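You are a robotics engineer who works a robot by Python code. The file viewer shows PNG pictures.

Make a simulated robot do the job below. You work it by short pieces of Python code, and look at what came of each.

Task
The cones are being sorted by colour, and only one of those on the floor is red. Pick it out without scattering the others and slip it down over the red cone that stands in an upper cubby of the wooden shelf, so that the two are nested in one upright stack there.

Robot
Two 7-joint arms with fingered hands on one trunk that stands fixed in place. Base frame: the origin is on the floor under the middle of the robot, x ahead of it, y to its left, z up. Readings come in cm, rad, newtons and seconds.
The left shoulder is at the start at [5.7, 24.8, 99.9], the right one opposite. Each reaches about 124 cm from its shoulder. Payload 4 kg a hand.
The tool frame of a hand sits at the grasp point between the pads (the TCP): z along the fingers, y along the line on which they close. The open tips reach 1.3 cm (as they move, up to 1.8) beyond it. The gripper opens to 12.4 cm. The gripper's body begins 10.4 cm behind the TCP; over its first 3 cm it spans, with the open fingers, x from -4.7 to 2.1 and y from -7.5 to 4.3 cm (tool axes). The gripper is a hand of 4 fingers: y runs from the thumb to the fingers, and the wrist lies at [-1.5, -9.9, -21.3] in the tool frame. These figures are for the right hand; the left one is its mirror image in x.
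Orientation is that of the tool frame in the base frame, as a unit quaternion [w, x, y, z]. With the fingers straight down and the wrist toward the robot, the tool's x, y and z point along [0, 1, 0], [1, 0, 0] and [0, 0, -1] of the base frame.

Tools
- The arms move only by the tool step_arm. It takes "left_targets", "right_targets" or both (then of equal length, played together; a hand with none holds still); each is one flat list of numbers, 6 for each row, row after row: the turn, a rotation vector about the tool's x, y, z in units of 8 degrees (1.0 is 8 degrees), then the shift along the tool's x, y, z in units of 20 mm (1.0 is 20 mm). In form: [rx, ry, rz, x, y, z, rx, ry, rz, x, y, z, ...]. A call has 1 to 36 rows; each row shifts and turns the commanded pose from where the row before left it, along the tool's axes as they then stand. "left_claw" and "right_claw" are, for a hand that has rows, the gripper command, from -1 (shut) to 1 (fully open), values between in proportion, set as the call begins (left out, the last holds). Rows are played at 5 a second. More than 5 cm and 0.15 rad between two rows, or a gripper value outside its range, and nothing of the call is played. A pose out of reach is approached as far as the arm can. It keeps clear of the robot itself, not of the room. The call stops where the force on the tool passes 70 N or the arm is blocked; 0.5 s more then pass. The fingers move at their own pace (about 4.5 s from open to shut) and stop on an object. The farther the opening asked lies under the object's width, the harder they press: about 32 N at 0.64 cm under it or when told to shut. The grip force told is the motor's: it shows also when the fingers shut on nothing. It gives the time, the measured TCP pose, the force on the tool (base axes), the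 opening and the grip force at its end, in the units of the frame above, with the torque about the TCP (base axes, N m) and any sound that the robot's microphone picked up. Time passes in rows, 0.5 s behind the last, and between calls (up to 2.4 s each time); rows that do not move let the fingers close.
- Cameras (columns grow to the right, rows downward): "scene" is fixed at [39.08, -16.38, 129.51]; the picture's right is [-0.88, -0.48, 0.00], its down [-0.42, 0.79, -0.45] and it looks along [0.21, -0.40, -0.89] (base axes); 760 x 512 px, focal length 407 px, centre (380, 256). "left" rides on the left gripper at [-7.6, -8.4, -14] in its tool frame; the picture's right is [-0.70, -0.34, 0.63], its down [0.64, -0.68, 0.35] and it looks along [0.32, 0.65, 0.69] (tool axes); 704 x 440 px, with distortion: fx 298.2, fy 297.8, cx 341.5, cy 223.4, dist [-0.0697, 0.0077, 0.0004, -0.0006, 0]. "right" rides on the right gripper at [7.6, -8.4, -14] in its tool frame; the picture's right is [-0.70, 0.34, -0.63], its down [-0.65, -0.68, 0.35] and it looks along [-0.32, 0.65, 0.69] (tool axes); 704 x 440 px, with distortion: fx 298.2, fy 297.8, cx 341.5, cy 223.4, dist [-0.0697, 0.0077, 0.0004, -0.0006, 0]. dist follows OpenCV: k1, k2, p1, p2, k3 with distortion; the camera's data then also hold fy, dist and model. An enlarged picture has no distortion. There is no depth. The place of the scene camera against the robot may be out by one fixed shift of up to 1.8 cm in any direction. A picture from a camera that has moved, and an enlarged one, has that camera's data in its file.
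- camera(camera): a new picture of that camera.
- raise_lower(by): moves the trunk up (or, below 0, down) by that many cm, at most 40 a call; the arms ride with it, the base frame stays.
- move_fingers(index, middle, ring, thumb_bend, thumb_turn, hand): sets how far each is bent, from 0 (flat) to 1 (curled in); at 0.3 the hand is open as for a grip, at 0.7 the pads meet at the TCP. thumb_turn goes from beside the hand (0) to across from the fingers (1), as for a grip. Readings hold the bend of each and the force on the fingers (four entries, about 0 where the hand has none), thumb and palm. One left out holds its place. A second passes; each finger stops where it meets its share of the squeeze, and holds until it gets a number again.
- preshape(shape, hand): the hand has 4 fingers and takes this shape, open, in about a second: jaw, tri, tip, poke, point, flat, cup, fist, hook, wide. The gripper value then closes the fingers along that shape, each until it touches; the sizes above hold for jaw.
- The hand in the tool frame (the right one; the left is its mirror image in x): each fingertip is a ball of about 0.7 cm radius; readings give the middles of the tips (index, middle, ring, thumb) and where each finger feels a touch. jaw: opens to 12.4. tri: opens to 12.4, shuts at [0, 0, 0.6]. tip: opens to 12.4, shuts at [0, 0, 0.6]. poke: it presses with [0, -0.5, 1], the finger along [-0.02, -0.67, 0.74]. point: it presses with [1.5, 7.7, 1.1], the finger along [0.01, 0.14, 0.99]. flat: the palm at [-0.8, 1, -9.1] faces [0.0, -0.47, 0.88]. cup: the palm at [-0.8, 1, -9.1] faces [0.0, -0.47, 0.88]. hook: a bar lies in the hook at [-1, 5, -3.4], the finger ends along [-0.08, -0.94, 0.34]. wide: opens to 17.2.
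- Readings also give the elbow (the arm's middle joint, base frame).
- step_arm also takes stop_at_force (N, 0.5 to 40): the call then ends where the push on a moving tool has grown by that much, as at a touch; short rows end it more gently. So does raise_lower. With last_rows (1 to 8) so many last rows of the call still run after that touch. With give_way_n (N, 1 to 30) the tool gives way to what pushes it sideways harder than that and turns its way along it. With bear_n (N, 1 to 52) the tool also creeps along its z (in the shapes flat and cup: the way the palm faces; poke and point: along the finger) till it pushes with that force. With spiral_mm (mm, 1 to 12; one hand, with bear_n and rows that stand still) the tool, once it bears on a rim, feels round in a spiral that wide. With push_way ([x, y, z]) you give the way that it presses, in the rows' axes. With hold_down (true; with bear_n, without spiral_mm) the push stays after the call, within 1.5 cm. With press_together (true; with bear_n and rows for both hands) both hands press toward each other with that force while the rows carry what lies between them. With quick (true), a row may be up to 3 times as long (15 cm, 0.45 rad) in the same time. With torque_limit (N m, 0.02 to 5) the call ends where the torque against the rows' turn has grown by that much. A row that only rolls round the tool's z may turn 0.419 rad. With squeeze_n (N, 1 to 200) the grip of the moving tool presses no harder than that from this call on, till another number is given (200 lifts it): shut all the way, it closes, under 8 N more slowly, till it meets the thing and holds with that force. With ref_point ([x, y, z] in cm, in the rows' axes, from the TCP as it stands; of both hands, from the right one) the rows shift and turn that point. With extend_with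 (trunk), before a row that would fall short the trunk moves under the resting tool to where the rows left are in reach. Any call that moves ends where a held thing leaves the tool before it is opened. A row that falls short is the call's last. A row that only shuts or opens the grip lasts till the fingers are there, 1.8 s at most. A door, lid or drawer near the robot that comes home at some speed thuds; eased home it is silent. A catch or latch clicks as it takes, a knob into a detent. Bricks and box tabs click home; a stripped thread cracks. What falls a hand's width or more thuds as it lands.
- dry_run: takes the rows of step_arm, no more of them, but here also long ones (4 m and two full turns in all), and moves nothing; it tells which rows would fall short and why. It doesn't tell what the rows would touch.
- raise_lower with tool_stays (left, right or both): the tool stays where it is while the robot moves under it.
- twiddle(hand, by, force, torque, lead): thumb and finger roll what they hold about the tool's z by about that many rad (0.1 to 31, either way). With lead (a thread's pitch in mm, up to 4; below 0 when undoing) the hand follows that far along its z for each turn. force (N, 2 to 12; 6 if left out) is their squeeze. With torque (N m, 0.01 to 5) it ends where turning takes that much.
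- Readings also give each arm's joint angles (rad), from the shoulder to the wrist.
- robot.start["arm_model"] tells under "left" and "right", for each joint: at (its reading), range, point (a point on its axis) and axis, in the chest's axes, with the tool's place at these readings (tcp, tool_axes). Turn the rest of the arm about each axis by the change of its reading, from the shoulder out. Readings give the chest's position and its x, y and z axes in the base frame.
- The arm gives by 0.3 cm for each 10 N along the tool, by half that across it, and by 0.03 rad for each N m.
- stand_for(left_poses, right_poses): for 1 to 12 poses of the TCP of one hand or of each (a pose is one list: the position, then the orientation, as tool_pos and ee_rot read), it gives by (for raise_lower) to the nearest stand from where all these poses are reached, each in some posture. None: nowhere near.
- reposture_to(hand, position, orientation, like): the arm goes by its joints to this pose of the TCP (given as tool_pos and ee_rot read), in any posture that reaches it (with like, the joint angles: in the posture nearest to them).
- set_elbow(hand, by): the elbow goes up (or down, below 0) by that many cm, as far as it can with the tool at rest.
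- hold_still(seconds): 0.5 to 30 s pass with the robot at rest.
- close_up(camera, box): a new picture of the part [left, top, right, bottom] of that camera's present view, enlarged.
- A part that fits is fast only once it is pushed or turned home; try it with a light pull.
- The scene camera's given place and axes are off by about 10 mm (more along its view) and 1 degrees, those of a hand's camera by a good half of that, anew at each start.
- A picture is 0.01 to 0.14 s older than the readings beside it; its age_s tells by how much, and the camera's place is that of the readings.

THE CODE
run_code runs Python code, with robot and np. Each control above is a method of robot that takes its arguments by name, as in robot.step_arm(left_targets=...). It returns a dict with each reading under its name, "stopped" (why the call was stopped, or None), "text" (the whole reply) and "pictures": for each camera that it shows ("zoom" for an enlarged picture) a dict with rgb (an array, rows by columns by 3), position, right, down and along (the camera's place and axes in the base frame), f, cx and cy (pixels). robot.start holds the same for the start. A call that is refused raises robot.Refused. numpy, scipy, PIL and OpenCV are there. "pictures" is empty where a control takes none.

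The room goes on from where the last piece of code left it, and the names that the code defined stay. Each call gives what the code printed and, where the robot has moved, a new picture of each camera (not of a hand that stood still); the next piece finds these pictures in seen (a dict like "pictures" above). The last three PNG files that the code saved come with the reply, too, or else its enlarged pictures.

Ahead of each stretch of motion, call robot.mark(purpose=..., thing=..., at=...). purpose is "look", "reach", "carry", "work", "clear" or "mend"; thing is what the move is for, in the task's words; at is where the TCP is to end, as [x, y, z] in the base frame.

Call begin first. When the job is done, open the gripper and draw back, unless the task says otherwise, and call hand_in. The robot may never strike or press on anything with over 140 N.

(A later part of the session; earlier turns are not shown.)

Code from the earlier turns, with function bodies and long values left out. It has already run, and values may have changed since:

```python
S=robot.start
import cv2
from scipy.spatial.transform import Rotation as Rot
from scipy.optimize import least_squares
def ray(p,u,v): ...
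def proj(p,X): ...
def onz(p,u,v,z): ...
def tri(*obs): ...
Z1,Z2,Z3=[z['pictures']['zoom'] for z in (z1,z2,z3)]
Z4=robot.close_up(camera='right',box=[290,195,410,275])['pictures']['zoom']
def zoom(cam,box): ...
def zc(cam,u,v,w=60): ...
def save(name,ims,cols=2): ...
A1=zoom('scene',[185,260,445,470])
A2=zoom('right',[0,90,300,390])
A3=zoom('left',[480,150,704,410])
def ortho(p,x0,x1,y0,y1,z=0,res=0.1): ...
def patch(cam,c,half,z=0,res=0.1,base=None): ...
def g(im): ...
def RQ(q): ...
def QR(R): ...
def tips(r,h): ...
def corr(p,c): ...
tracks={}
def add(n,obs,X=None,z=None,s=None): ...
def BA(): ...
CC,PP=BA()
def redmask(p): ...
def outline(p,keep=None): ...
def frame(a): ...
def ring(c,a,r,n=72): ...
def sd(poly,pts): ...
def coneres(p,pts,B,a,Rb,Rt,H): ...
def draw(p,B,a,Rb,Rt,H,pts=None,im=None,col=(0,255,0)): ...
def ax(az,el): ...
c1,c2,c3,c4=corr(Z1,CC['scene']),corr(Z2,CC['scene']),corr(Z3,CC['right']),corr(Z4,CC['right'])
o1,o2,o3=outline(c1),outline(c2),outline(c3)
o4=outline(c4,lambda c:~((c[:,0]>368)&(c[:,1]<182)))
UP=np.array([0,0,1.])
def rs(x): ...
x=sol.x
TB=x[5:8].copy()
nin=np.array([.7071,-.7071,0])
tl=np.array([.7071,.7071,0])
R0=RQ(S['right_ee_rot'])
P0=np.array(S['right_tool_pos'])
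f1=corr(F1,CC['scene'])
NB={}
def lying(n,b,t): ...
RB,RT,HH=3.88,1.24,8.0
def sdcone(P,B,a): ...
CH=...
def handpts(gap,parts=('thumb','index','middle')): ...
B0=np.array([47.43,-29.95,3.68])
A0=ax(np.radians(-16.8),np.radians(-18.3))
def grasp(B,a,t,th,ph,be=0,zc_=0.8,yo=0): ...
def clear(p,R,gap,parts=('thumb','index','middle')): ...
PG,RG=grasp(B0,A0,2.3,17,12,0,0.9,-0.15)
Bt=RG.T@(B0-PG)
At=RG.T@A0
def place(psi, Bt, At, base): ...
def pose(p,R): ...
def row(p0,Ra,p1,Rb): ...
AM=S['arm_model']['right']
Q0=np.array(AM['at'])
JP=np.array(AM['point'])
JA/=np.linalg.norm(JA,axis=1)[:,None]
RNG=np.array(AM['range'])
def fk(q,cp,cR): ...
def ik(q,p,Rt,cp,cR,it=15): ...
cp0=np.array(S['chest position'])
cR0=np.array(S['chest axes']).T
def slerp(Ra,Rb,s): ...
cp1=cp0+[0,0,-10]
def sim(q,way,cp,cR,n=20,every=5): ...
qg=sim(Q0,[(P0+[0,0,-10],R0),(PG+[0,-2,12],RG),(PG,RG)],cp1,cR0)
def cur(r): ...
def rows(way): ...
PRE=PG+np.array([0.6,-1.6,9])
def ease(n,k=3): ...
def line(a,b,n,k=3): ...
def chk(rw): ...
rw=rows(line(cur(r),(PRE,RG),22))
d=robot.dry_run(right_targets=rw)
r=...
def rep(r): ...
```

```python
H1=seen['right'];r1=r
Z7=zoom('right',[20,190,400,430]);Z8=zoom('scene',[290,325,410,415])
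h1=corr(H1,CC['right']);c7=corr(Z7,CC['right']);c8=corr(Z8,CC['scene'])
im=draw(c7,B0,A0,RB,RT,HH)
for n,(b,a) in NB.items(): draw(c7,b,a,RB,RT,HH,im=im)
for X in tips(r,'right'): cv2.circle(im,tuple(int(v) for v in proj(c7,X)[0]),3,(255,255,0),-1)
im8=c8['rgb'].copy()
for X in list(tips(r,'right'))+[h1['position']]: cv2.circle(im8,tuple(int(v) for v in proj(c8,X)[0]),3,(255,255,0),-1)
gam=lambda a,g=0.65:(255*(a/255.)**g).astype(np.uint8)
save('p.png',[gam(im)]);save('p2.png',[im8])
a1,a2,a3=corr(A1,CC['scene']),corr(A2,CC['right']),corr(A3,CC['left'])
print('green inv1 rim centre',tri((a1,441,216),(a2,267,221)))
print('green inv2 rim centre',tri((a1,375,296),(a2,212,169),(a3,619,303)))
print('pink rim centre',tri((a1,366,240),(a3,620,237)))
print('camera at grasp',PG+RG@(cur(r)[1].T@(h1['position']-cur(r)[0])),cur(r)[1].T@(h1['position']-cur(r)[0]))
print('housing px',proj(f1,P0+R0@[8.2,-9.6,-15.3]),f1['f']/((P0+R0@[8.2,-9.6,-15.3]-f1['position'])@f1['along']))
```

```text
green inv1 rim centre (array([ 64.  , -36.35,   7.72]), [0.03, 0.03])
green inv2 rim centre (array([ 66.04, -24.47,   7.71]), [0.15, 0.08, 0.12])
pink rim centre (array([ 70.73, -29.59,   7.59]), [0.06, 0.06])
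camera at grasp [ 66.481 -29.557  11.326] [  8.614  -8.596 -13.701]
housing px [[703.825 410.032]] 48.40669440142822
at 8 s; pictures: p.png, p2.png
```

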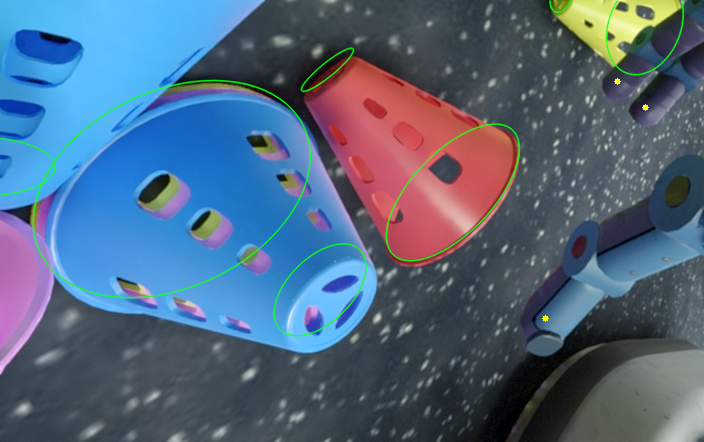

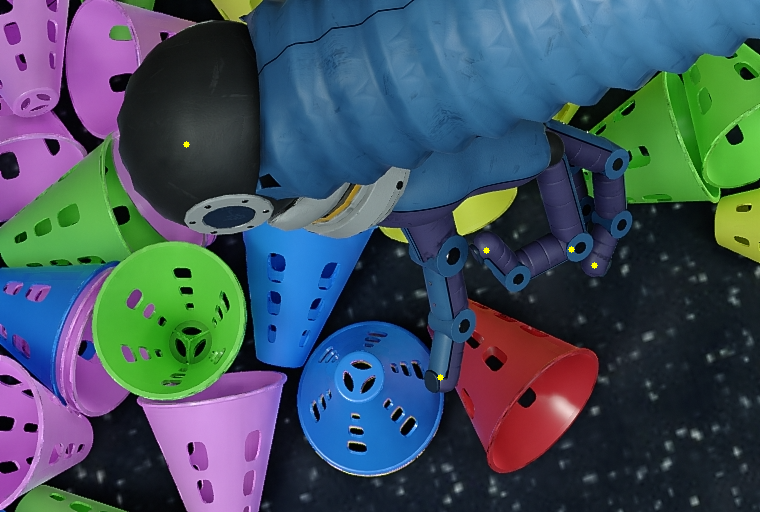

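```python
tracks['blue']['obs'].append(('right',Z7,331,303,2))
add('gin',[('scene',Z1,137,79,2),('right',Z3,588,132,2),('right',H1,80,79,2)])
TP=tips(r1,'right')
add('ri2',[('right',Z7,620,80,3)],X=TP[0],s=0.07)
add('rm2',[('right',Z7,646,109,3),('scene',Z8,593,264,2)],X=TP[1],s=0.07)
add('rt2',[('right',Z7,544,324,5),('scene',Z8,442,378,2)],X=TP[3],s=0.07)
def patch2(cam,p,c,half,res=0.05):
    Wd,Hd=(760,512) if cam=='scene' else (704,440)
    uv=proj(p,[[c[0]+a*half,c[1]+b*half,0] for a in(-1,1) for b in (-1,1)])
    l,t=np.maximum(uv.min(0)-15,0);r_,b=np.minimum(uv.max(0)+15,[Wd,Hd])
    return zoom(cam,[l,t,r_,b])
for c in [(49,-38),(43,-37.5),(38,-32),(44,-23.5),(36,-38)]:
    Zr=patch2('right',h1,c,2.5);zr=corr(Zr,CC['right'])
    a=ortho(c1,c[0]-4.5,c[0]+4.5,c[1]-4.5,c[1]+4.5,0,0.05);b=ortho(zr,c[0]-2.5,c[0]+2.5,c[1]-2.5,c[1]+2.5,0,0.05)
    _,s,_,loc=cv2.minMaxLoc(cv2.matchTemplate(g(a),g(b),cv2.TM_CCOEFF_NORMED));d=(np.array(loc)-40)*0.05
    print(c,round(s,2),d)
    if s>0.55: add('g%d%d'%(c[0],c[1]),[('scene',Z1,*proj(c1,[c[0]+d[0],c[1]+d[1],0])[0],1.5),('right',H1,*proj(h1,[c[0],c[1],0])[0],0.5)],z=0)
CC,PP=BA();print(CC)
c1,c2,c3,c4,c7=corr(Z1,CC['scene']),corr(Z2,CC['scene']),corr(Z3,CC['right']),corr(Z4,CC['right']),corr(Z7,CC['right'])
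o7=outline(c7)
def rs(x):
    a=ax(x[3],x[4]);d=x[8:11]
    return np.concatenate([coneres(c1,o1,x[:3],a,*d),coneres(c3,o3,x[:3],a,*d),coneres(c7,o7,x[:3],a,*d),coneres(c2,o2,x[5:8],UP,*d),coneres(c4,o4,x[5:8],UP,*d)])
sol=least_squares(rs,x,loss='soft_l1');x=sol.x;print(x,np.degrees(x[3:5]),np.std(sol.fun))
save('p.png',[draw(c7,x[:3],ax(x[3],x[4]),*x[8:11],o7)])
```

```text
(49, -38) 0.89 [ 0.2  -0.25]
(43, -37.5) 0.98 [ 0.2  -0.25]
(38, -32) 0.21 [ 0.2 -0.2]
(44, -23.5) 0.35 [ 0.2 -0.2]
(36, -38) 0.98 [ 0.2  -0.25]
fl0 [ 42.29 -36.13  -0.03] [ 0.4 -1.2 -0.5 -0.4 -0.3]
fl1 [ 43.18 -60.18   0.02] [-2.5  1.8  0.6  1.   0.2]
fl2 [ 48.19 -68.12   0.01] [-0.   1.5  0.7  0.1  0.1]
fl3 [ 38.24 -53.14   0.  ] [-0.4  0.   0.   0.3  0. ]
fl4 [65.41  3.09 -0.02] [-2.4 -0.   0.7  0.2 -0.2]
fl6 [85.45  1.11  0.01] [ 0.4  0.8  0.  -0.7  0.1]
fl9 [105.9   -5.92  -0.03] [ 0.6 -0.3 -0.  -1.3 -0.3]
fl10 [105.38  -6.79   0.  ] [ 0.3 -0.  -0.3 -0.   0. ]
fl11 [75.55  3.97  0.04] [-0.2  1.2  0.6  0.5  0.4]
fl12 [75.46  3.19  0.01] [ 1.9 -0.3 -1.2  0.   0.1]
sp [ 57.13 -66.93  -0.02] [ 0.7 -0.5 -0.3 -0.6 -0.2]
FL [ 84.4  -43.16  39.51] [-0.1 -0.4 -0.3  0. ]
FR [ 57.6  -69.98  39.53] [-0.1  0.   0.   0.1]
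FR2 [ 56.27 -71.21  39.65] [-0.  -0.1 -0.1  0. ]
TL [ 84.5  -43.21  76.87] [ 0.1 -0.  -0.3 -0.2]
BR [ 57.58 -69.97   1.7 ] [-0.2 -0.2 -0.1  0.1]
blue [ 55.97 -26.34   9.04] [-0.1 -0.3 -0.5 -0.3 -0.  -0.2]
green [ 84.99 -49.13   8.47] [-0.3  0.1 -0.8  0.8  0.  -0.3]
blue2 [ 86.83 -27.53   7.4 ] [-0.1 -0.6 -0.   0.7]
blue3 [82.3  -5.69  7.32] [-0.7  0.1  0.5  0.9  1.5  0.2]
ri [ 54.31 -55.26  74.13] [-0.1  0.2 -0.   0.1  0.1 -0.1  0.2]
rm [ 54.37 -56.96  74.12] [-0.3 -0.1 -0.6  0.   0.  -0.4  0.5]
rr [ 54.48 -58.71  74.59] [ 0.3  0.9  0.6  1.1 -0. ]
rt [ 40.54 -55.99  74.56] [ 1.  -0.2  0.5 -0.1  0.1  0.8 -0.5]
li [82.57 -5.41 69.33] [ 0.2  0.3  0.1 -0.3  0.1  0.3  0.1]
lm [82.61 -3.71 69.33] [ 0.2 -0.   0.1  0.2  0.2]
lr [82.68 -2.05 69.85] [-0.   0.4  0.4 -0.5  0.1]
lt [68.76 -4.65 69.73] [-0.4  0.1 -0.5 -0.3 -0.8 -0.4 -0.3]
gin [ 63.84 -36.24   0.4 ] [ 0.8  0.  -0.2 -0.5 -0.2 -0.3]
ri2 [ 49.35 -36.73  10.78] [-0.5  0.7  0.1 -0.4  0.1]
rm2 [ 47.91 -36.33  11.76] [-0.3  0.1  0.5 -0.8  0.1  0.4  0. ]
rt2 [ 51.89 -27.89  13.21] [ 0.3 -0.5 -0.4 -1.3 -0.5  0.9 -0.1]
g49-38 [ 49.09 -38.02   0.01] [ 0.   0.3 -0.  -0.2  0.1]
g43-37 [ 43.11 -37.51   0.  ] [-0.1  0.3  0.1 -0.2  0. ]
g36-38 [ 36.11 -38.01  -0.01] [-0.2  0.4  0.2 -0.3 -0.1]
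{'scene': array([-0.016, -0.   ,  0.01 , -0.066, -1.096, -0.312]), 'right': array([ 0.006, -0.003,  0.01 , -0.893, -0.365, -0.282]), 'left': array([-0.004, -0.003,  0.002, -0.602,  0.093,  0.74 ])}
[ 47.235 -29.761   3.588  -0.297  -0.303  81.724 -70.574  39.46    3.889   1.263   7.921] [-16.999 -17.379] 1.1636603336959852
at 8 s; pictures: p.png
```

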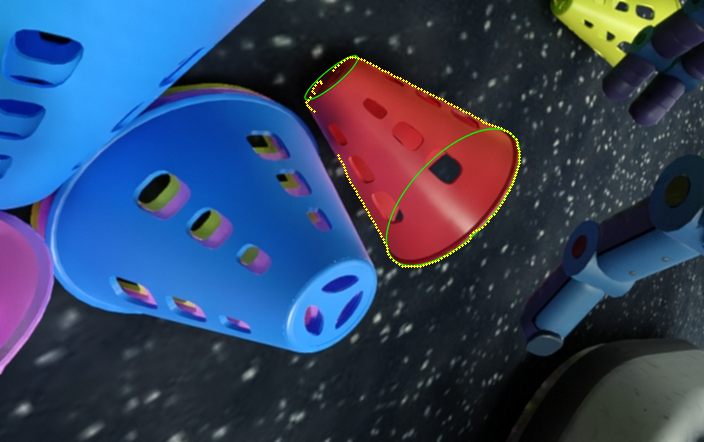

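```python
B0=np.array([47.24,-29.76,3.65]);A0=ax(np.radians(-17),np.radians(-17.8));TB=x[5:8].copy()
c8=corr(Z8,CC['scene']);p1,R1=cur(r1)
for n,a,b in [('tIP',(463,326),(579,246)),('tMCP',(452,256),(677,189))]:
    X,e=tri((c8,*a),(c7,*b));print(n,R1.T@(X-p1),e)
def ontool(p,u,v,xt):
    o,d=ray(p,u,v);o=R1.T@(o-p1);d=R1.T@d;return o+d*(xt-o[0])/d[0]
for n,uv,xt in [('mPIP',(617,161),-2.0),('mDIP',(621,223),-1.7),('rPIP',(579,247),-3.9),('rDIP',(518,279),-3.4),('rMCP',(548,148),-3.3),('tIP',(463,326),-.8),('tMCP',(452,256),-.9)]: print(n,ontool(c8,*uv,xt))
NB={}
lying('yellow1',(248,117),(222,-10));lying('green1',(492,45),(363,97));lying('blueL',(108,122),(82,272))
NB['stack']=(np.array([55.97,-26.34,1.0]),UP)
```

```text
tIP [ 0.483 -2.626 -0.636] [0.06, 0.06]
tMCP [ 0.695 -1.569 -4.596] [0.05, 0.05]
mPIP [-2.     7.176 -4.994]
mDIP [-1.7    6.378 -1.211]
rPIP [-3.9    2.678 -4.192]
rDIP [-3.4   -0.644 -4.709]
rMCP [-3.3    3.273 -9.898]
tIP [-0.8   -3.07  -2.002]
tMCP [-0.9   -2.256 -6.139]
yellow1 [ 56.963 -36.751   3.67 ] [ 62.039 -42.651   1.18 ] 8.171715819634612
green1 [ 47.03  -46.399   3.67 ] [ 52.207 -41.064   1.18 ] 7.840093267109018
blueL [ 63.525 -32.986   3.67 ] [ 61.196 -25.802   1.18 ] 7.951368580207244
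at 8 s; pictures: none, as the robot has not moved
```

```python
Z9=zoom('right',[280,165,560,410]);Z10=zoom('scene',[345,340,400,400])
c9=corr(Z9,CC['right']);c10=corr(Z10,CC['scene'])
for xt in (0.6,0.8,1.0,1.3):
    print(xt,ontool(c7,579,246,xt),ontool(c7,677,189,xt))
for xt in (-0.8,0,0.8): print(xt,ontool(c8,463,326,xt),ontool(c8,452,256,xt))
print('scene view dir in tool',R1.T@ray(c8,463,326)[1],'hand',R1.T@ray(c7,579,246)[1])
save('p.png',[gam(Z9['rgb'],.7)]);save('p2.png',[gam(Z10['rgb'],.7)])
```

```text
0.6 [ 0.6   -2.764 -0.797] [ 0.6   -1.437 -4.499]
0.8 [ 0.8   -2.909 -1.12 ] [ 0.8   -1.614 -4.729]
1.0 [ 1.    -3.053 -1.444] [ 1.    -1.792 -4.96 ]
1.3 [ 1.3   -3.27  -1.928] [ 1.3   -2.058 -5.307]
-0.8 [-0.8   -3.07  -2.002] [-0.8   -2.216 -6.04 ]
0 [ 0.    -2.756 -1.167] [ 0.    -1.893 -5.246]
0.8 [ 0.8   -2.442 -0.332] [ 0.8   -1.57  -4.453]
scene view dir in tool [0.668 0.262 0.697] hand [-0.492  0.355  0.795]
at 8 s; pictures: p.png, p2.png
```

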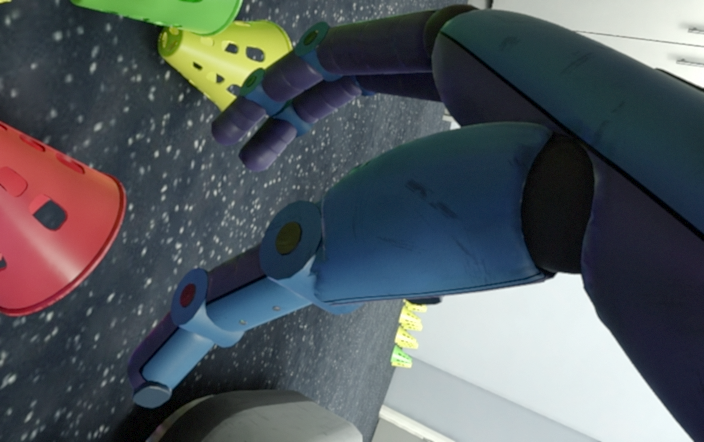

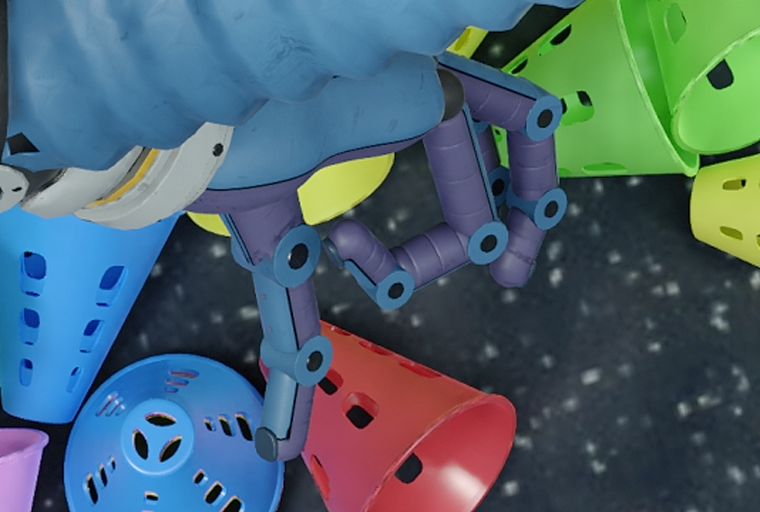

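```python
CH2={'thumb':[[.6,-2.1,-10.8],[.4,-2.15,-5.75],[.1,-3.15,-1.9],[.03,-4.73,.38]],
     'index':[[.55,3.5,-9.2],[.9,6.0,-4.6],[.9,5.9,-1.2],[.91,4.67,.49]],
     'middle':[[-1.3,3.9,-9.0],[-1.1,7.2,-5.0],[-1.,6.35,-1.2],[-.87,4.65,.53]]}
RAD={'thumb':[1.7,1.15,.88,.78],'index':[1.3,1.0,.85,.7],'middle':[1.3,1.0,.85,.7]}
def handpts(gap,parts=('thumb','index','middle')):
    out={};f=(gap-7.8)/4.6;s=np.linspace(0,3,25)
    for n in parts:
        P=np.array(CH2[n])*(1-f)+np.array(CH[n][0])*f
        out[n]=(np.stack([np.interp(s,range(4),P[:,k]) for k in range(3)],1),np.interp(s,range(4),RAD[n]))
    out['body']=(np.array([[-1.5,-9.9,-21.3],[-1.5,-5,-14.7],[-1.5,-1.5,-12.5],[-3.3,3.3,-9.7],[-3.05,2.7,-4.2],[-2.85,1,-4.45],[-2.65,-.65,-4.7],[-3.2,0,-11],[8.2,-9.4,-15.2]]),np.array([4.9,3.4,3.2,1.3,1.0,.8,.85,1.5,2.0]))
    return out
def clearf(p,R,gap):
    o={}
    for n,(P,r_) in handpts(gap).items():
        Wd=p+P@R.T
        for m,(b,a) in list(NB.items())+[('red',(B0,A0))]:
            k=m if m!='red' else 'red_'+n
            o[k]=min(o.get(k,99),(sdcone(Wd,b,a)-r_).min())
        o['floor']=min(o.get('floor',99),(Wd[:,2]-r_).min())
        o['shelf']=min(o.get('shelf',99),((Wd-B0)@A0+0.5-r_).min())
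    return o
fmt=lambda o:{k:round(float(v),2) for k,v in o.items() if v<3}
res=[]
for t in (2.0,2.3,2.6):
 for th in (13,15,17):
  for ph in (2,5,8,11):
   for z_ in (-0.6,-0.3):
    for yo in (0,0.25,0.5,.75):
     for gap in (8.3,8.8):
        p,R=grasp(B0,A0,t,th,ph,0,z_,yo);o=clearf(p,R,gap)
        res.append((min(o['stack']-.15,o['floor']-.1,o['red_thumb']+.15,o['red_middle']+.1,o['red_body']+.2,o['shelf']+.8),(t,th,ph,z_,yo,gap),fmt(o)))
res.sort(key=lambda a:-a[0])
for a in res[:12]: print(round(a[0],2),a[1],a[2])
print()
for a in [a for a in res if a[1][3]==-0.6][:4]: print(round(a[0],2),a[1],a[2])
```

```text
0.51 (2.3, 15, 5, -0.3, 0.25, 8.8) {'stack': 0.7, 'red_thumb': 0.5, 'floor': 0.7, 'shelf': -0.14, 'red_index': 1.37, 'red_middle': 0.78, 'red_body': 0.31}
0.5 (2.6, 13, 5, -0.3, 0, 8.8) {'stack': 0.73, 'red_thumb': 0.36, 'floor': 0.6, 'shelf': 0.01, 'red_index': 1.7, 'red_middle': 1.12, 'red_body': 0.38}
0.49 (2.0, 17, 2, -0.3, 0.25, 8.8) {'stack': 0.65, 'red_thumb': 0.42, 'floor': 1.02, 'shelf': -0.28, 'red_index': 1.28, 'red_middle': 0.68, 'red_body': 0.29}
0.49 (2.0, 17, 5, -0.3, 0.25, 8.8) {'stack': 0.82, 'red_thumb': 0.42, 'floor': 0.78, 'shelf': -0.28, 'red_index': 1.28, 'red_middle': 0.68, 'red_body': 0.29}
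0.49 (2.6, 15, 5, -0.3, 0, 8.8) {'stack': 0.64, 'red_thumb': 0.37, 'floor': 0.59, 'shelf': 0.16, 'red_index': 1.7, 'red_middle': 1.11, 'red_body': 0.52}
0.46 (2.0, 17, 5, -0.3, 0.5, 8.8) {'stack': 0.65, 'red_thumb': 0.64, 'floor': 0.8, 'shelf': -0.28, 'red_index': 1.04, 'red_middle': 0.44, 'red_body': 0.26}
0.46 (2.0, 17, 8, -0.3, 0.5, 8.8) {'stack': 0.82, 'red_thumb': 0.64, 'floor': 0.58, 'shelf': -0.28, 'red_index': 1.04, 'red_middle': 0.44, 'red_body': 0.26}
0.46 (2.3, 17, 5, -0.3, 0.25, 8.8) {'stack': 0.61, 'red_thumb': 0.51, 'floor': 0.69, 'shelf': 0.02, 'red_index': 1.37, 'red_middle': 0.77, 'red_body': 0.45}
0.46 (2.6, 15, 5, -0.3, 0.25, 8.3) {'stack': 0.67, 'red_thumb': 0.31, 'floor': 0.62, 'shelf': 0.16, 'red_index': 1.24, 'red_middle': 0.64, 'red_body': 0.45}
0.45 (2.6, 13, 2, -0.3, 0, 8.8) {'stack': 0.6, 'red_thumb': 0.36, 'floor': 0.85, 'shelf': 0.01, 'red_index': 1.7, 'red_middle': 1.12, 'red_body': 0.38}
0.45 (2.6, 13, 2, -0.3, 0.25, 8.3) {'stack': 0.62, 'red_thumb': 0.3, 'floor': 0.86, 'shelf': 0.01, 'red_index': 1.25, 'red_middle': 0.65, 'red_body': 0.33}
0.45 (2.6, 13, 5, -0.3, 0.25, 8.3) {'stack': 0.75, 'red_thumb': 0.3, 'floor': 0.63, 'shelf': 0.01, 'red_index': 1.25, 'red_middle': 0.65, 'red_body': 0.33}

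0.38 (2.6, 15, 2, -0.6, 0, 8.8) {'stack': 0.53, 'red_thumb': 0.25, 'floor': 0.59, 'shelf': 0.09, 'red_index': 1.73, 'red_middle': 1.12, 'red_body': 0.22}
0.34 (2.3, 17, 5, -0.6, 0.25, 8.8) {'stack': 0.63, 'red_thumb': 0.39, 'floor': 0.44, 'shelf': -0.06, 'red_index': 1.4, 'red_middle': 0.78, 'red_body': 0.18}
0.33 (2.6, 15, 2, -0.6, 0.25, 8.3) {'stack': 0.55, 'red_thumb': 0.18, 'floor': 0.6, 'shelf': 0.09, 'red_index': 1.28, 'red_middle': 0.66, 'red_body': 0.18}
0.32 (2.6, 13, 2, -0.6, 0, 8.8) {'stack': 0.62, 'red_thumb': 0.24, 'floor': 0.59, 'shelf': -0.06, 'red_index': 1.74, 'red_middle': 1.14, 'red_body': 0.12}
at 8 s; pictures: none, as the robot has not moved
```

```python
PG2,RG2=grasp(B0,A0,2.4,15,5,0,-0.35,0.2)
print(PG2,fmt(clearf(PG2,RG2,8.8)))
dd=np.array([0.15,-0.12,1.0])
a=cur(r);way=[a]
n=12
for s in ease(n)[1:]:
    hgt=(a[0][2]-PG2[2])*(1-s);w=min(1,s/0.6);w=w*w*(3-2*w)
    pl=a[0]+(PG2-a[0])*s
    way.append((pl*(1-w)+(PG2+dd*hgt)*w,slerp(a[1],RG2,w)))
ok=True
for p,R in way:
    o=clearf(p,R,8.8);o.pop('shelf');print(p.round(1),fmt(o));ok&=min(o.values())>0.25
if ok:
    r=robot.step_arm(right_targets=rows(way),right_claw=0.42,stop_at_force=8);rep(r)
    print(fmt(clearf(*cur(r),r['right_finger_gap'])))
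    Za=zoom('right',[200,150,600,440]);Zb=zoom('scene',[320,345,420,420])
    save('p.png',[gam(draw(corr(Za,CC['right']),B0,A0,RB,RT,HH),.7),gam(draw(corr(Zb,CC['scene']),B0,A0,RB,RT,HH),.8)])
```

```text
[ 49.316 -30.156   2.64 ] {'stack': 0.66, 'red_thumb': 0.47, 'floor': 0.62, 'shelf': -0.05, 'red_index': 1.46, 'red_middle': 0.86, 'red_body': 0.33}
[ 50.5 -32.4  12.6] {}
[ 50.4 -32.4  12.4] {}
[ 50.4 -32.2  11.8] {}
[ 50.3 -31.8  10.8] {'stack': 2.95}
[ 50.2 -31.4   9.7] {'stack': 2.36}
[ 50.2 -31.1   8.7] {'stack': 2.01, 'red_middle': 2.78}
[ 50.1 -30.8   7.6] {'stack': 1.75, 'red_thumb': 2.73, 'red_index': 2.42, 'red_middle': 2.06}
[ 49.9 -30.6   6.6] {'stack': 1.54, 'red_thumb': 2.25, 'red_index': 1.89, 'red_middle': 1.48}
[ 49.7 -30.5   5.5] {'stack': 1.31, 'red_thumb': 1.75, 'red_index': 1.51, 'red_middle': 1.08, 'red_body': 2.91}
[ 49.6 -30.4   4.4] {'stack': 1.07, 'red_thumb': 1.26, 'floor': 2.42, 'red_index': 1.31, 'red_middle': 0.86, 'red_body': 1.92}
[ 49.4 -30.3   3.5] {'stack': 0.86, 'red_thumb': 0.81, 'floor': 1.47, 'red_index': 1.31, 'red_middle': 0.78, 'red_body': 1.03}
[ 49.4 -30.2   2.9] {'stack': 0.72, 'red_thumb': 0.55, 'floor': 0.87, 'red_index': 1.4, 'red_middle': 0.82, 'red_body': 0.52}
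[ 49.3 -30.2   2.6] {'stack': 0.66, 'red_thumb': 0.47, 'floor': 0.62, 'red_index': 1.46, 'red_middle': 0.86, 'red_body': 0.33}
None {'tool_pos': [49.19, -30.31, 2.6], 'ee_rot': [-0.084, 0.947, -0.142, -0.275], 'ft_force': [0.9, 0.9, 0.5], 'wrist_torque': [0.04, -0.01, -0.02], 'finger_gap': 8.79, 'grip_force': 0.0, 'shape': 'tri', 'bend': [0.42, 0.42, 0.95, 0.43, 0.99], 'finger forces': [0.0, 0.0, 0.0, 0.0, 1.1, 0.0], 'fingertips': [[0.9, 5.09, 0.46], [-0.83, 5.12, 0.47], [-2.4, -1.08, -6.63], [0.02, -5.19, 0.35]], 'touch': [None, None, None, [0.1, -3.0, -1.41]], 'joint angles': [0.864, 0.599, -1.201, 1.302, 0.881, -1.819, 2.409], 'elbow': [30.05, -51.3, 48.62], "joints allow a turn about the tool's z of": [0.698, -2.094]} 12.8
['time_s: 12.8', 'trunk travel left (down, up): [-6.8, 41.0]', 'chest position: [5.69, -0.3, 89.33]', 'chest axes: [[0.9199, 0.001, -0.3921], [0.0, 1.0, 0.0026], [0.3921, -0.0024, 0.9199]]']
{'stack': 0.81, 'red_thumb': 0.26, 'floor': 0.59, 'shelf': -0.08, 'red_index': 1.62, 'red_middle': 1.02, 'red_body': 0.31}
at 13 s; pictures: scene, right, p.png
```

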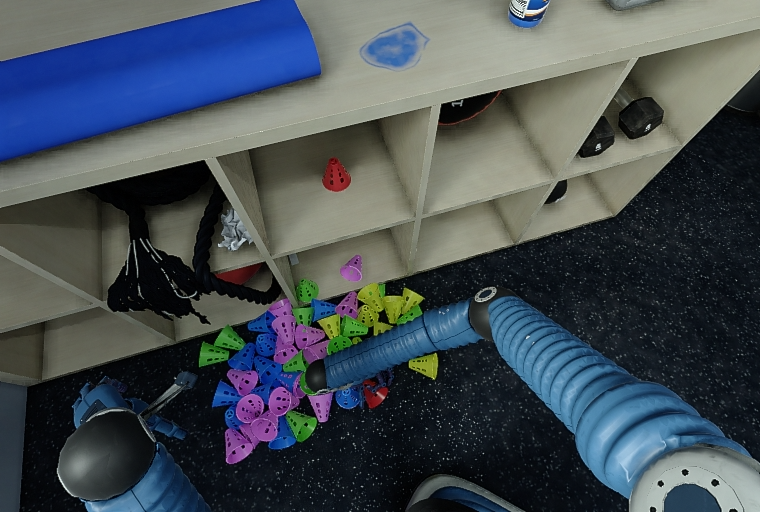

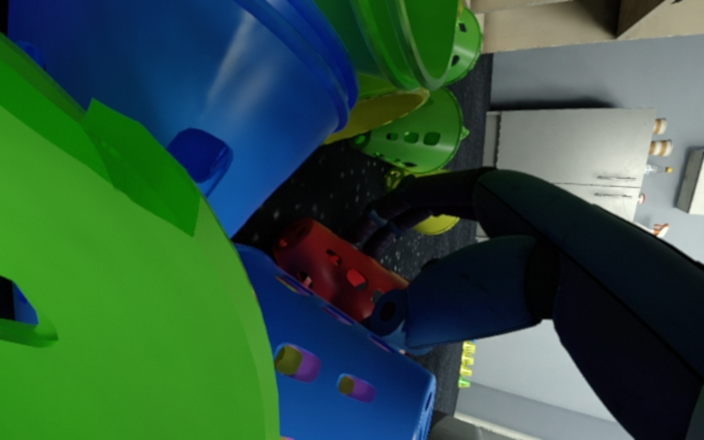

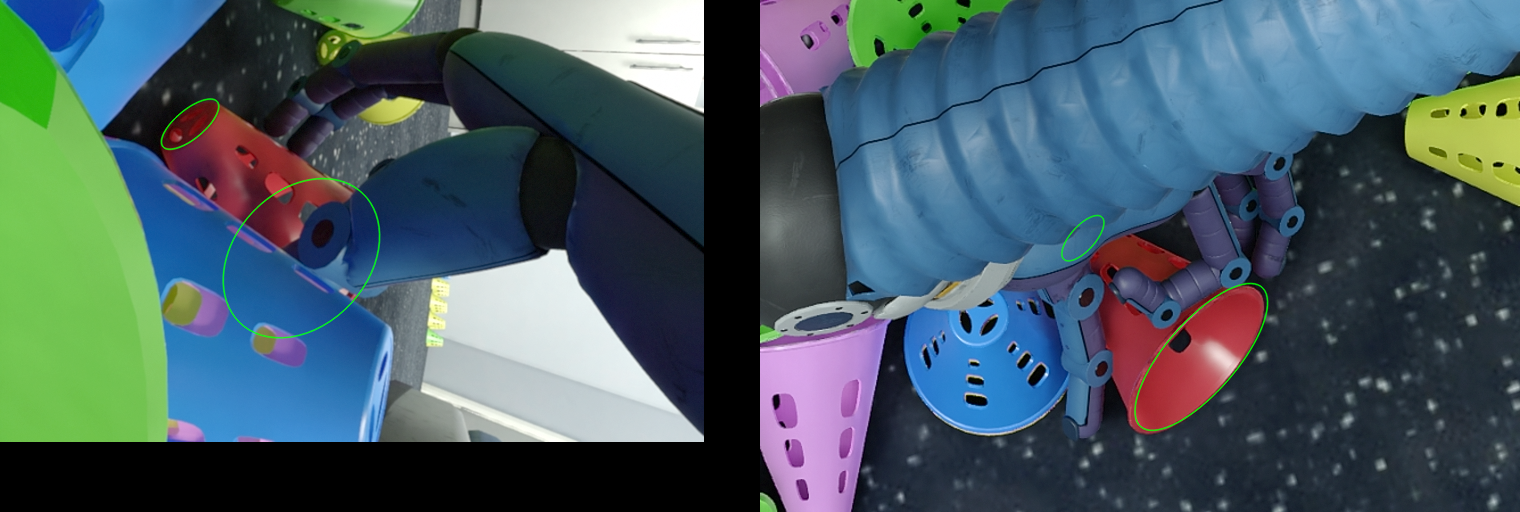

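```python
r=robot.step_arm(right_targets=[0.]*6*4,right_claw=-1,squeeze_n=7);rep(r)
Za=zoom('right',[200,150,600,440]);Zb=zoom('scene',[320,345,420,420])
save('p.png',[gam(draw(corr(Za,CC['right']),B0,A0,RB,RT,HH),.7),gam(draw(corr(Zb,CC['scene']),B0,A0,RB,RT,HH),.8)])
```

```text
None {'tool_pos': [49.16, -30.31, 2.6], 'ee_rot': [-0.084, 0.947, -0.142, -0.275], 'ft_force': [0.3, -0.6, 0.5], 'mean force': [0.41, 0.28, 0.63], 'wrist_torque': [0.01, -0.04, -0.02], 'finger_gap': 7.06, 'grip_force': 7.1, 'shape': 'tri', 'bend': [0.54, 0.51, 1.0, 0.43, 0.99], 'finger forces': [2.8, 2.6, 0.0, 0.1, 6.2, 0.0], 'fingertips': [[0.97, 3.06, 0.56], [-0.87, 3.58, 0.54], [-2.39, -0.68, -7.87], [0.01, -5.04, 0.53]], 'touch': [[0.75, 2.64, 0.35], [-1.08, 3.11, 0.52], None, [0.09, -2.85, -1.41]], 'joint angles': [0.864, 0.599, -1.201, 1.302, 0.881, -1.819, 2.409], 'elbow': [30.05, -51.3, 48.62], "joints allow a turn about the tool's z of": [0.698, -2.094]} 15.8
['time_s: 15.8', 'trunk travel left (down, up): [-6.8, 41.0]', 'chest position: [5.69, -0.3, 89.33]', 'chest axes: [[0.9199, 0.001, -0.3921], [0.0, 1.0, 0.0026], [0.3921, -0.0024, 0.9199]]']
at 16 s; pictures: scene, right, p.png
```

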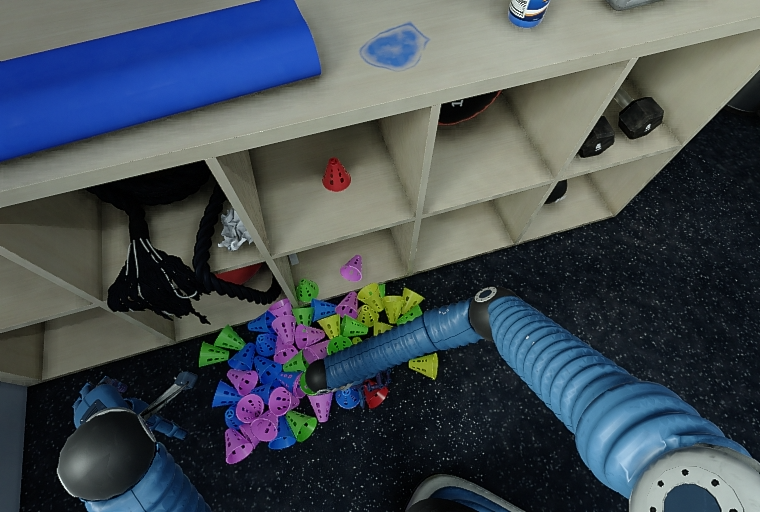

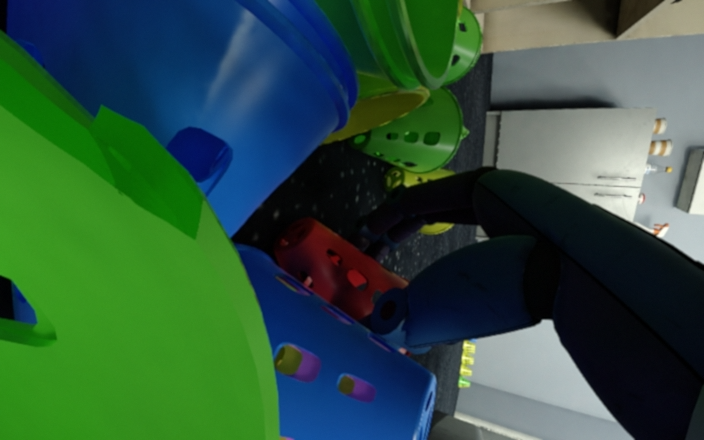

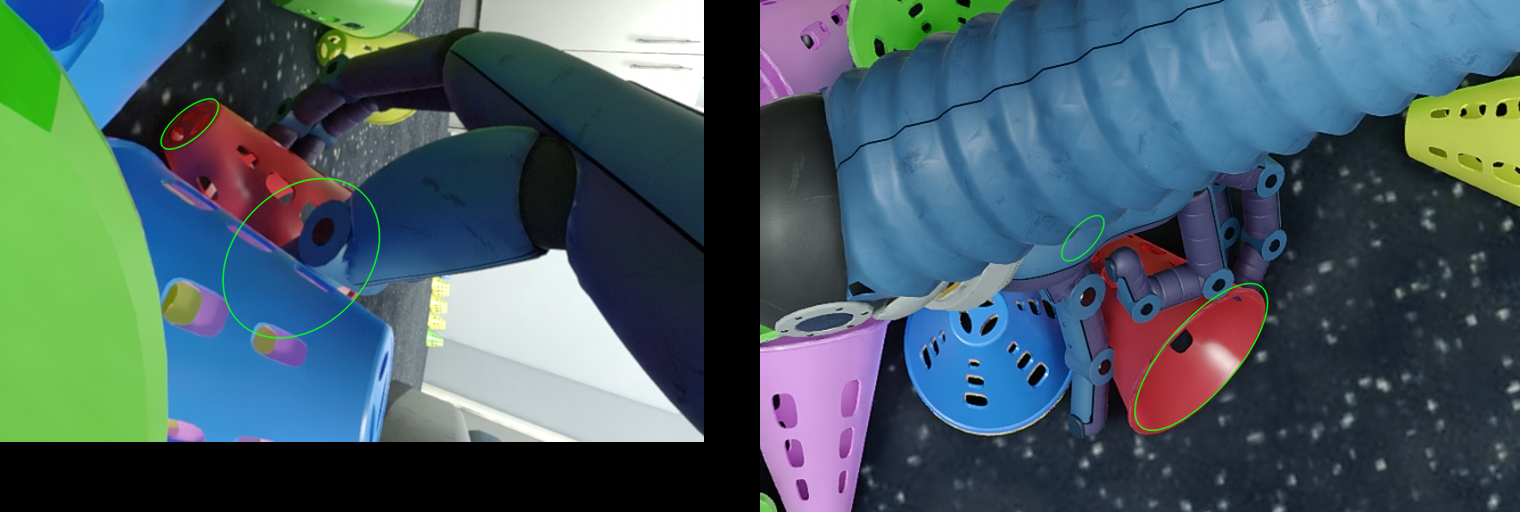

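```python
pg,Rg=cur(r)
Bt=Rg.T@(B0-pg);At=Rg.T@A0;print(Bt,At)
from scipy.interpolate import CubicSpline
def carry(psi,n=30,back=26):
    pe,Re=place(psi,Bt,At,TB+[0,0,11.5]-back*nin)
    C=np.array([pg,pg+[-1,-2.5,22],pe-6*nin+[0,0,-8],pe])
    u=np.linspace(0,1,400)[:,None]
    P=(1-u)**3*C[0]+3*u*(1-u)**2*C[1]+3*u*u*(1-u)*C[2]+u**3*C[3]
    L=np.r_[0,np.cumsum(np.linalg.norm(np.diff(P,axis=0),axis=1))]
    way=[]
    ss=np.linspace(0,1,200);wv=np.clip(np.minimum((ss*L[-1]-6)/8,(1-ss)*L[-1]/4+.4),0,1);wv=np.cumsum(wv);wv/=wv[-1]
    for s in ease(n,5):
        way.append((np.array([np.interp(s*L[-1],L,P[:,k]) for k in range(3)]),slerp(Rg,Re,np.interp(s,ss,wv))))
    return way
cp1=np.array(r['chest position']);cR1=np.array(r['chest axes']).T
for psi in (-25,-15,-5,5):
    w=carry(psi);print(psi,chk(rows(w)))
    full=w+[place(psi,Bt,At,TB+[0,0,10.5]),place(psi,Bt,At,TB+[0,0,.8])]
    full.append((full[-1][0]-full[-1][1][:,2]*20,full[-1][1]))
    print(robot.dry_run(right_targets=rows(full))['text'].split('\n')[0])
    q=np.array(r['right_joint angles'])
    for k,(p,R) in enumerate(full):
        q,e,P=ik(q,p,R,cp1,cR1)
        if k%6==0 or k>30: print('  ',k,p.round(0),q.round(2),round(e,3),P[3].round(0),P[5].round(0))
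```

```text
[-2.247  0.     0.209] [ 0.965  0.001 -0.264]
-25 (30, np.float64(0.091), np.float64(2.28))
right hand would fall short: row 19, 20, 21, 22, 23, 24 (row 19: joint 6, 7 at its end (1 is at the shoulder); short by 2.3 cm and 0.087 rad; another posture of the arm reaches the last pose; with extend_with the robot looks for a place from which the rows are in reach)
   0 [ 49. -30.   3.] [ 0.86  0.59 -1.2   1.28  0.88 -1.81  2.4 ] 0.0 [ 30. -51.  48.] [ 62. -26.  22.]
   6 [ 49. -32.  11.] [ 0.87  0.71 -1.16  1.51  0.93 -1.92  2.47] 0.0 [ 29. -56.  52.] [ 62. -27.  30.]
   12 [ 52. -36.  24.] [ 0.87  0.92 -1.12  1.94  0.72 -1.96  2.82] 0.0 [ 26. -64.  58.] [ 55. -28.  45.]
   18 [ 55. -42.  36.] [ 0.77  1.04 -0.99  2.19  0.31 -2.01  3.  ] 0.022 [ 22. -68.  62.] [ 49. -29.  54.]
   24 [ 60. -48.  47.] [ 0.53  1.03 -0.68  2.25 -0.24 -2.    3.  ] 0.002 [ 16. -68.  60.] [ 47. -32.  57.]
   30 [ 64. -52.  53.] [ 0.43  0.98 -0.49  2.22 -0.52 -1.89  3.  ] 0.0 [ 13. -67.  58.] [ 49. -35.  57.]
   31 [ 82. -71.  52.] [ 0.69  0.95 -0.44  1.69 -0.38 -1.44  2.96] 0.0 [ 21. -66.  59.] [ 67. -53.  56.]
   32 [ 82. -71.  42.] [ 0.62  0.81 -0.38  1.54 -0.54 -1.33  3.  ] 0.007 [ 20. -62.  53.] [ 67. -53.  47.]
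   33 [ 65. -63.  48.] [ 0.21  0.91 -0.2   2.05 -0.55 -1.59  3.  ] 0.002 [  6. -65.  55.] [ 50. -45.  52.]
-15 (30, np.float64(0.091), np.float64(2.28))
every row is in reach
   0 [ 49. -30.   3.] [ 0.86  0.59 -1.2   1.28  0.88 -1.81  2.4 ] 0.0 [ 30. -51.  48.] [ 62. -26.  22.]
   6 [ 49. -32.  11.] [ 0.87  0.71 -1.16  1.51  0.93 -1.92  2.47] 0.0 [ 29. -56.  52.] [ 62. -27.  30.]
   12 [ 52. -36.  24.] [ 0.86  0.93 -1.12  1.95  0.71 -1.91  2.78] 0.0 [ 25. -65.  59.] [ 54. -28.  46.]
   18 [ 55. -42.  36.] [ 0.83  1.1  -1.08  2.22  0.33 -1.9   3.  ] 0.006 [ 22. -70.  65.] [ 47. -30.  54.]
   24 [ 60. -48.  47.] [ 0.45  1.11 -0.64  2.29 -0.22 -1.83  3.  ] 0.005 [ 13. -70.  63.] [ 45. -34.  57.]
   30 [ 64. -52.  53.] [ 0.29  1.02 -0.39  2.25 -0.51 -1.68  3.  ] 0.0 [  9. -68.  60.] [ 46. -37.  57.]
   31 [ 82. -71.  52.] [ 0.59  1.   -0.37  1.72 -0.36 -1.24  2.95] 0.0 [ 18. -68.  60.] [ 64. -56.  56.]
   32 [ 82. -71.  42.] [ 0.55  0.87 -0.34  1.58 -0.52 -1.14  3.  ] 0.003 [ 18. -64.  54.] [ 64. -56.  47.]
   33 [ 63. -66.  48.] [ 0.01  0.93 -0.01  2.06 -0.53 -1.31  3.  ] 0.001 [  1. -67.  58.] [ 46. -51.  52.]
-5 (30, np.float64(0.091), np.float64(2.28))
every row is in reach
   0 [ 49. -30.   3.] [ 0.86  0.59 -1.2   1.28  0.88 -1.81  2.4 ] 0.0 [ 30. -51.  48.] [ 62. -26.  22.]
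   6 [ 49. -32.  11.] [ 0.87  0.71 -1.16  1.51  0.93 -1.92  2.46] 0.0 [ 29. -56.  52.] [ 62. -27.  30.]
   12 [ 52. -36.  24.] [ 0.86  0.95 -1.12  1.97  0.71 -1.87  2.74] 0.0 [ 25. -65.  59.] [ 54. -29.  46.]
   18 [ 55. -42.  36.] [ 0.84  1.16 -1.11  2.24  0.32 -1.78  2.97] 0.0 [ 21. -71.  67.] [ 46. -32.  55.]
   24 [ 60. -48.  47.] [ 0.36  1.19 -0.58  2.31 -0.22 -1.64  3.  ] 0.012 [ 11. -72.  67.] [ 43. -37.  57.]
   30 [ 64. -52.  53.] [ 0.14  1.06 -0.25  2.27 -0.5  -1.46  3.  ] 0.0 [  6. -70.  62.] [ 44. -41.  57.]
   31 [ 82. -71.  52.] [ 0.5   1.05 -0.29  1.73 -0.34 -1.03  2.93] 0.0 [ 15. -69.  62.] [ 62. -59.  56.]
   32 [ 82. -71.  42.] [ 0.48  0.91 -0.3   1.58 -0.51 -0.93  3.  ] 0.001 [ 15. -65.  56.] [ 62. -59.  47.]
   33 [ 63. -69.  48.] [-0.15  0.94  0.17  2.03 -0.51 -1.01  3.  ] 0.0 [ -3. -67.  61.] [ 43. -57.  52.]
5 (30, np.float64(0.092), np.float64(2.28))
every row is in reach
   0 [ 49. -30.   3.] [ 0.86  0.59 -1.2   1.28  0.88 -1.81  2.4 ] 0.0 [ 30. -51.  48.] [ 62. -26.  22.]
   6 [ 49. -32.  11.] [ 0.87  0.71 -1.16  1.51  0.93 -1.92  2.46] 0.0 [ 29. -56.  52.] [ 62. -27.  30.]
   12 [ 52. -36.  24.] [ 0.85  0.97 -1.12  1.98  0.7  -1.83  2.7 ] 0.0 [ 25. -66.  60.] [ 53. -30.  46.]
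   18 [ 55. -42.  36.] [ 0.81  1.2  -1.1   2.25  0.31 -1.66  2.91] 0.0 [ 19. -72.  69.] [ 45. -34.  55.]
   24 [ 60. -48.  47.] [ 0.26  1.27 -0.51  2.32 -0.21 -1.44  3.  ] 0.034 [ 10. -74.  71.] [ 41. -40.  57.]
   30 [ 64. -52.  53.] [-0.02  1.09 -0.09  2.27 -0.5  -1.21  3.  ] 0.0 [  2. -71.  64.] [ 42. -44.  57.]
   31 [ 82. -71.  52.] [ 0.44  1.1  -0.25  1.71 -0.32 -0.81  2.94] 0.0 [ 14. -71.  64.] [ 60. -62.  56.]
   32 [ 82. -71.  42.] [ 0.43  0.95 -0.25  1.57 -0.51 -0.71  3.  ] 0.0 [ 14. -66.  57.] [ 60. -62.  47.]
   33 [ 63. -72.  48.] [-0.24  0.95  0.31  1.95 -0.5  -0.7   3.  ] 0.0 [ -6. -68.  62.] [ 41. -64.  52.]
at 16 s; pictures: scene
```

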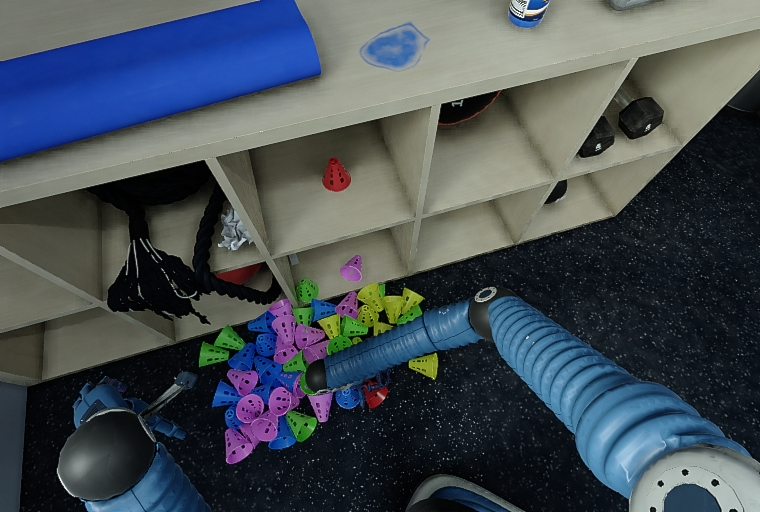

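```python
PSI=-10
def carry(psi,n=28,back=10):
    pe,Re=place(psi,Bt,At,TB+[0,0,11.5]-back*nin)
    C=np.array([pg,pg+[-1,-3,26],pe-20*nin+[0,0,0],pe])
    u=np.linspace(0,1,400)[:,None]
    P=(1-u)**3*C[0]+3*u*(1-u)**2*C[1]+3*u*u*(1-u)*C[2]+u**3*C[3]
    L=np.r_[0,np.cumsum(np.linalg.norm(np.diff(P,axis=0),axis=1))]
    ss=np.linspace(0,1,200);wv=np.clip(np.minimum((ss*L[-1]-6)/8,((1-ss)*L[-1]-3)/10),0,1);wv=np.cumsum(wv);wv/=wv[-1]
    return [(np.array([np.interp(s*L[-1],L,P[:,k]) for k in range(3)]),slerp(Rg,Re,np.interp(s,ss,wv))) for s in ease(n,5)]
FR=PP['FR']
def sdshelf(P):
    L=np.stack([(P-FR)@nin,(P-FR)@tl,P[:,2]],1);o=[]
    for lo,hi in [((0,-200,37.7),(40,200,39.5)),((0,-200,76.8),(40,200,81)),((0,-1.8,0),(40,0,80)),((0,38,0),(40,39.8,80))]:
        lo=np.array(lo);hi=np.array(hi);q=np.maximum(lo-L,L-hi);o.append(np.linalg.norm(np.maximum(q,0),axis=1)+np.minimum(q.max(1),0))
    return np.min(o,0)
def shelfclear(p,R,gap=7.8,cone=True):
    m=min((sdshelf(p+P@R.T)-r_).min() for P,r_ in handpts(gap).values())
    return round(float(m),1),round(float(sdshelf(ring(p+R@Bt,R@At,RB)).min()),1)
w=carry(PSI);print(chk(rows(w)),[shelfclear(*a) for a in w[10:]])
full=w+[place(PSI,Bt,At,TB+[0,0,10.5]),place(PSI,Bt,At,TB+[0,0,.8])]
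d=robot.dry_run(right_targets=rows(full))['text'];print(d)
if 'every row' in d and min(min(shelfclear(*a)) for a in w)>4:
    robot.mark(purpose='carry',thing='red cone',at=[float(v) for v in full[-1][0]])
    r=robot.step_arm(right_targets=rows(w));rep(r);print(w[-1][0],np.degrees(Rot.from_matrix(w[-1][1].T@cur(r)[1]).as_rotvec()))
```

```text
(28, np.float64(0.107), np.float64(3.06)) [(21.7, 30.7), (22.2, 28.6), (20.9, 26.4), (19.4, 24.0), (17.4, 21.5), (15.6, 18.9), (13.8, 16.4), (11.9, 13.9), (10.5, 11.4), (9.6, 9.3), (8.8, 7.9), (8.8, 7.7), (7.9, 8.7), (7.2, 10.0), (7.1, 10.9), (7.0, 11.3), (7.0, 11.4), (7.0, 11.5), (7.0, 11.5)]
every row is in reach
right fingertips at the last pose, as now bent (base frame): [[82.3, -73.8, 43.2], [81.7, -74.2, 41.5], [74.1, -68.5, 42.3], [83.4, -65.8, 42.3]]
None {'tool_pos': [74.99, -63.45, 53.08], 'ee_rot': [0.053, 0.793, -0.067, 0.603], 'ft_force': [0.1, -0.7, 0.3], 'wrist_torque': [-0.02, 0.02, 0.0], 'finger_gap': 6.84, 'grip_force': 7.1, 'shape': 'tri', 'bend': [0.54, 0.51, 1.0, 0.43, 0.99], 'finger forces': [3.5, 2.7, 0.0, 0.1, 6.5, 0.1], 'fingertips': [[0.97, 3.06, 0.56], [-0.95, 3.59, 0.59], [-2.56, -0.61, -8.05], [-0.09, -5.09, 0.41]], 'touch': [[0.74, 2.64, 0.49], [-1.02, 3.05, 0.62], None, [0.14, -2.86, -1.45]], 'joint angles': [0.326, 0.887, -0.094, 1.983, -0.433, -1.248, 2.775], 'elbow': [10.13, -65.13, 54.78], "joints allow a turn about the tool's z of": [2.443, -3.316]} 22.4
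['time_s: 22.4', 'trunk travel left (down, up): [-6.8, 41.0]', 'chest position: [5.55, -0.34, 89.37]', 'chest axes: [[0.9197, 0.0016, -0.3926], [0.0, 1.0, 0.004], [0.3926, -0.0036, 0.9197]]']
[ 75.038 -63.569  53.183] [ 0.143 -0.2   -0.177]
at 22 s; pictures: scene, right
```

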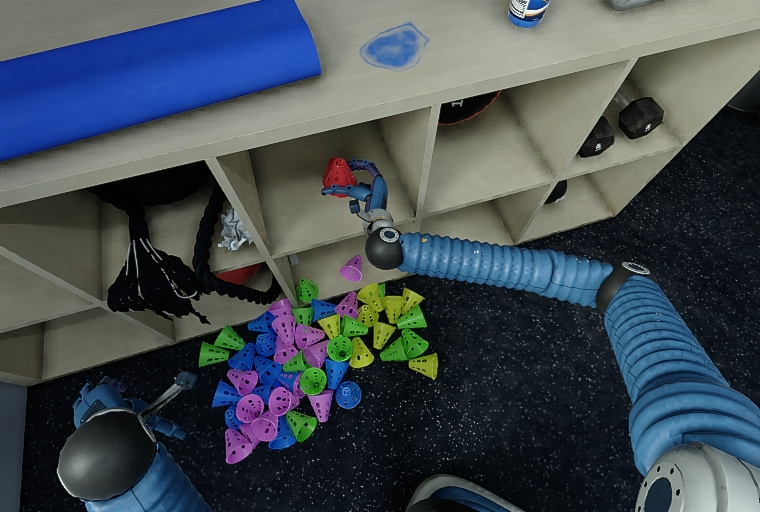

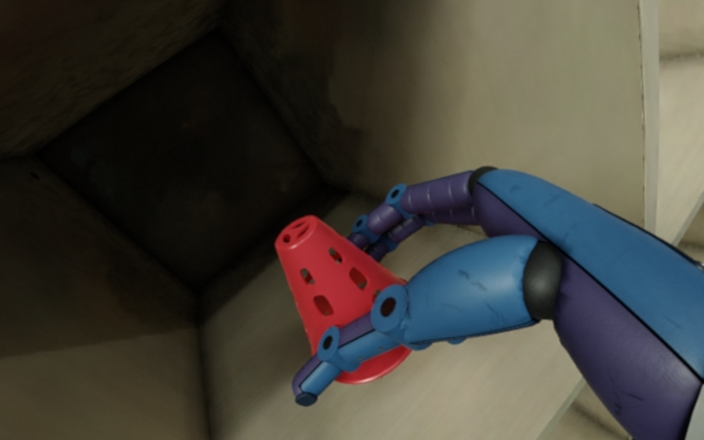

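```python
H2=seen['right'];r2=r;p2,R2=cur(r)
Za=zoom('right',[220,195,520,410]);Zb=zoom('scene',[300,145,400,215])
ca,cb=corr(Za,CC['right']),corr(Zb,CC['scene'])
ia=draw(ca,p2+R2@Bt,R2@At,RB,RT,HH);ib=draw(cb,p2+R2@Bt,R2@At,RB,RT,HH)
draw(ca,TB,UP,RB,RT,HH,im=ia,col=(255,255,0));draw(cb,TB,UP,RB,RT,HH,im=ib,col=(255,255,0))
Zc=zc('right',645,243,45);ic=Zc['rgb'].copy()
for X in (PP['FR'],PP['FR2']): cv2.circle(ic,tuple(int(v) for v in proj(corr(Zc,CC['right']),X)[0]),3,(255,0,0),-1)
save('p.png',[ia,ib,ic])
```

```text
at 22 s; pictures: p.png
```

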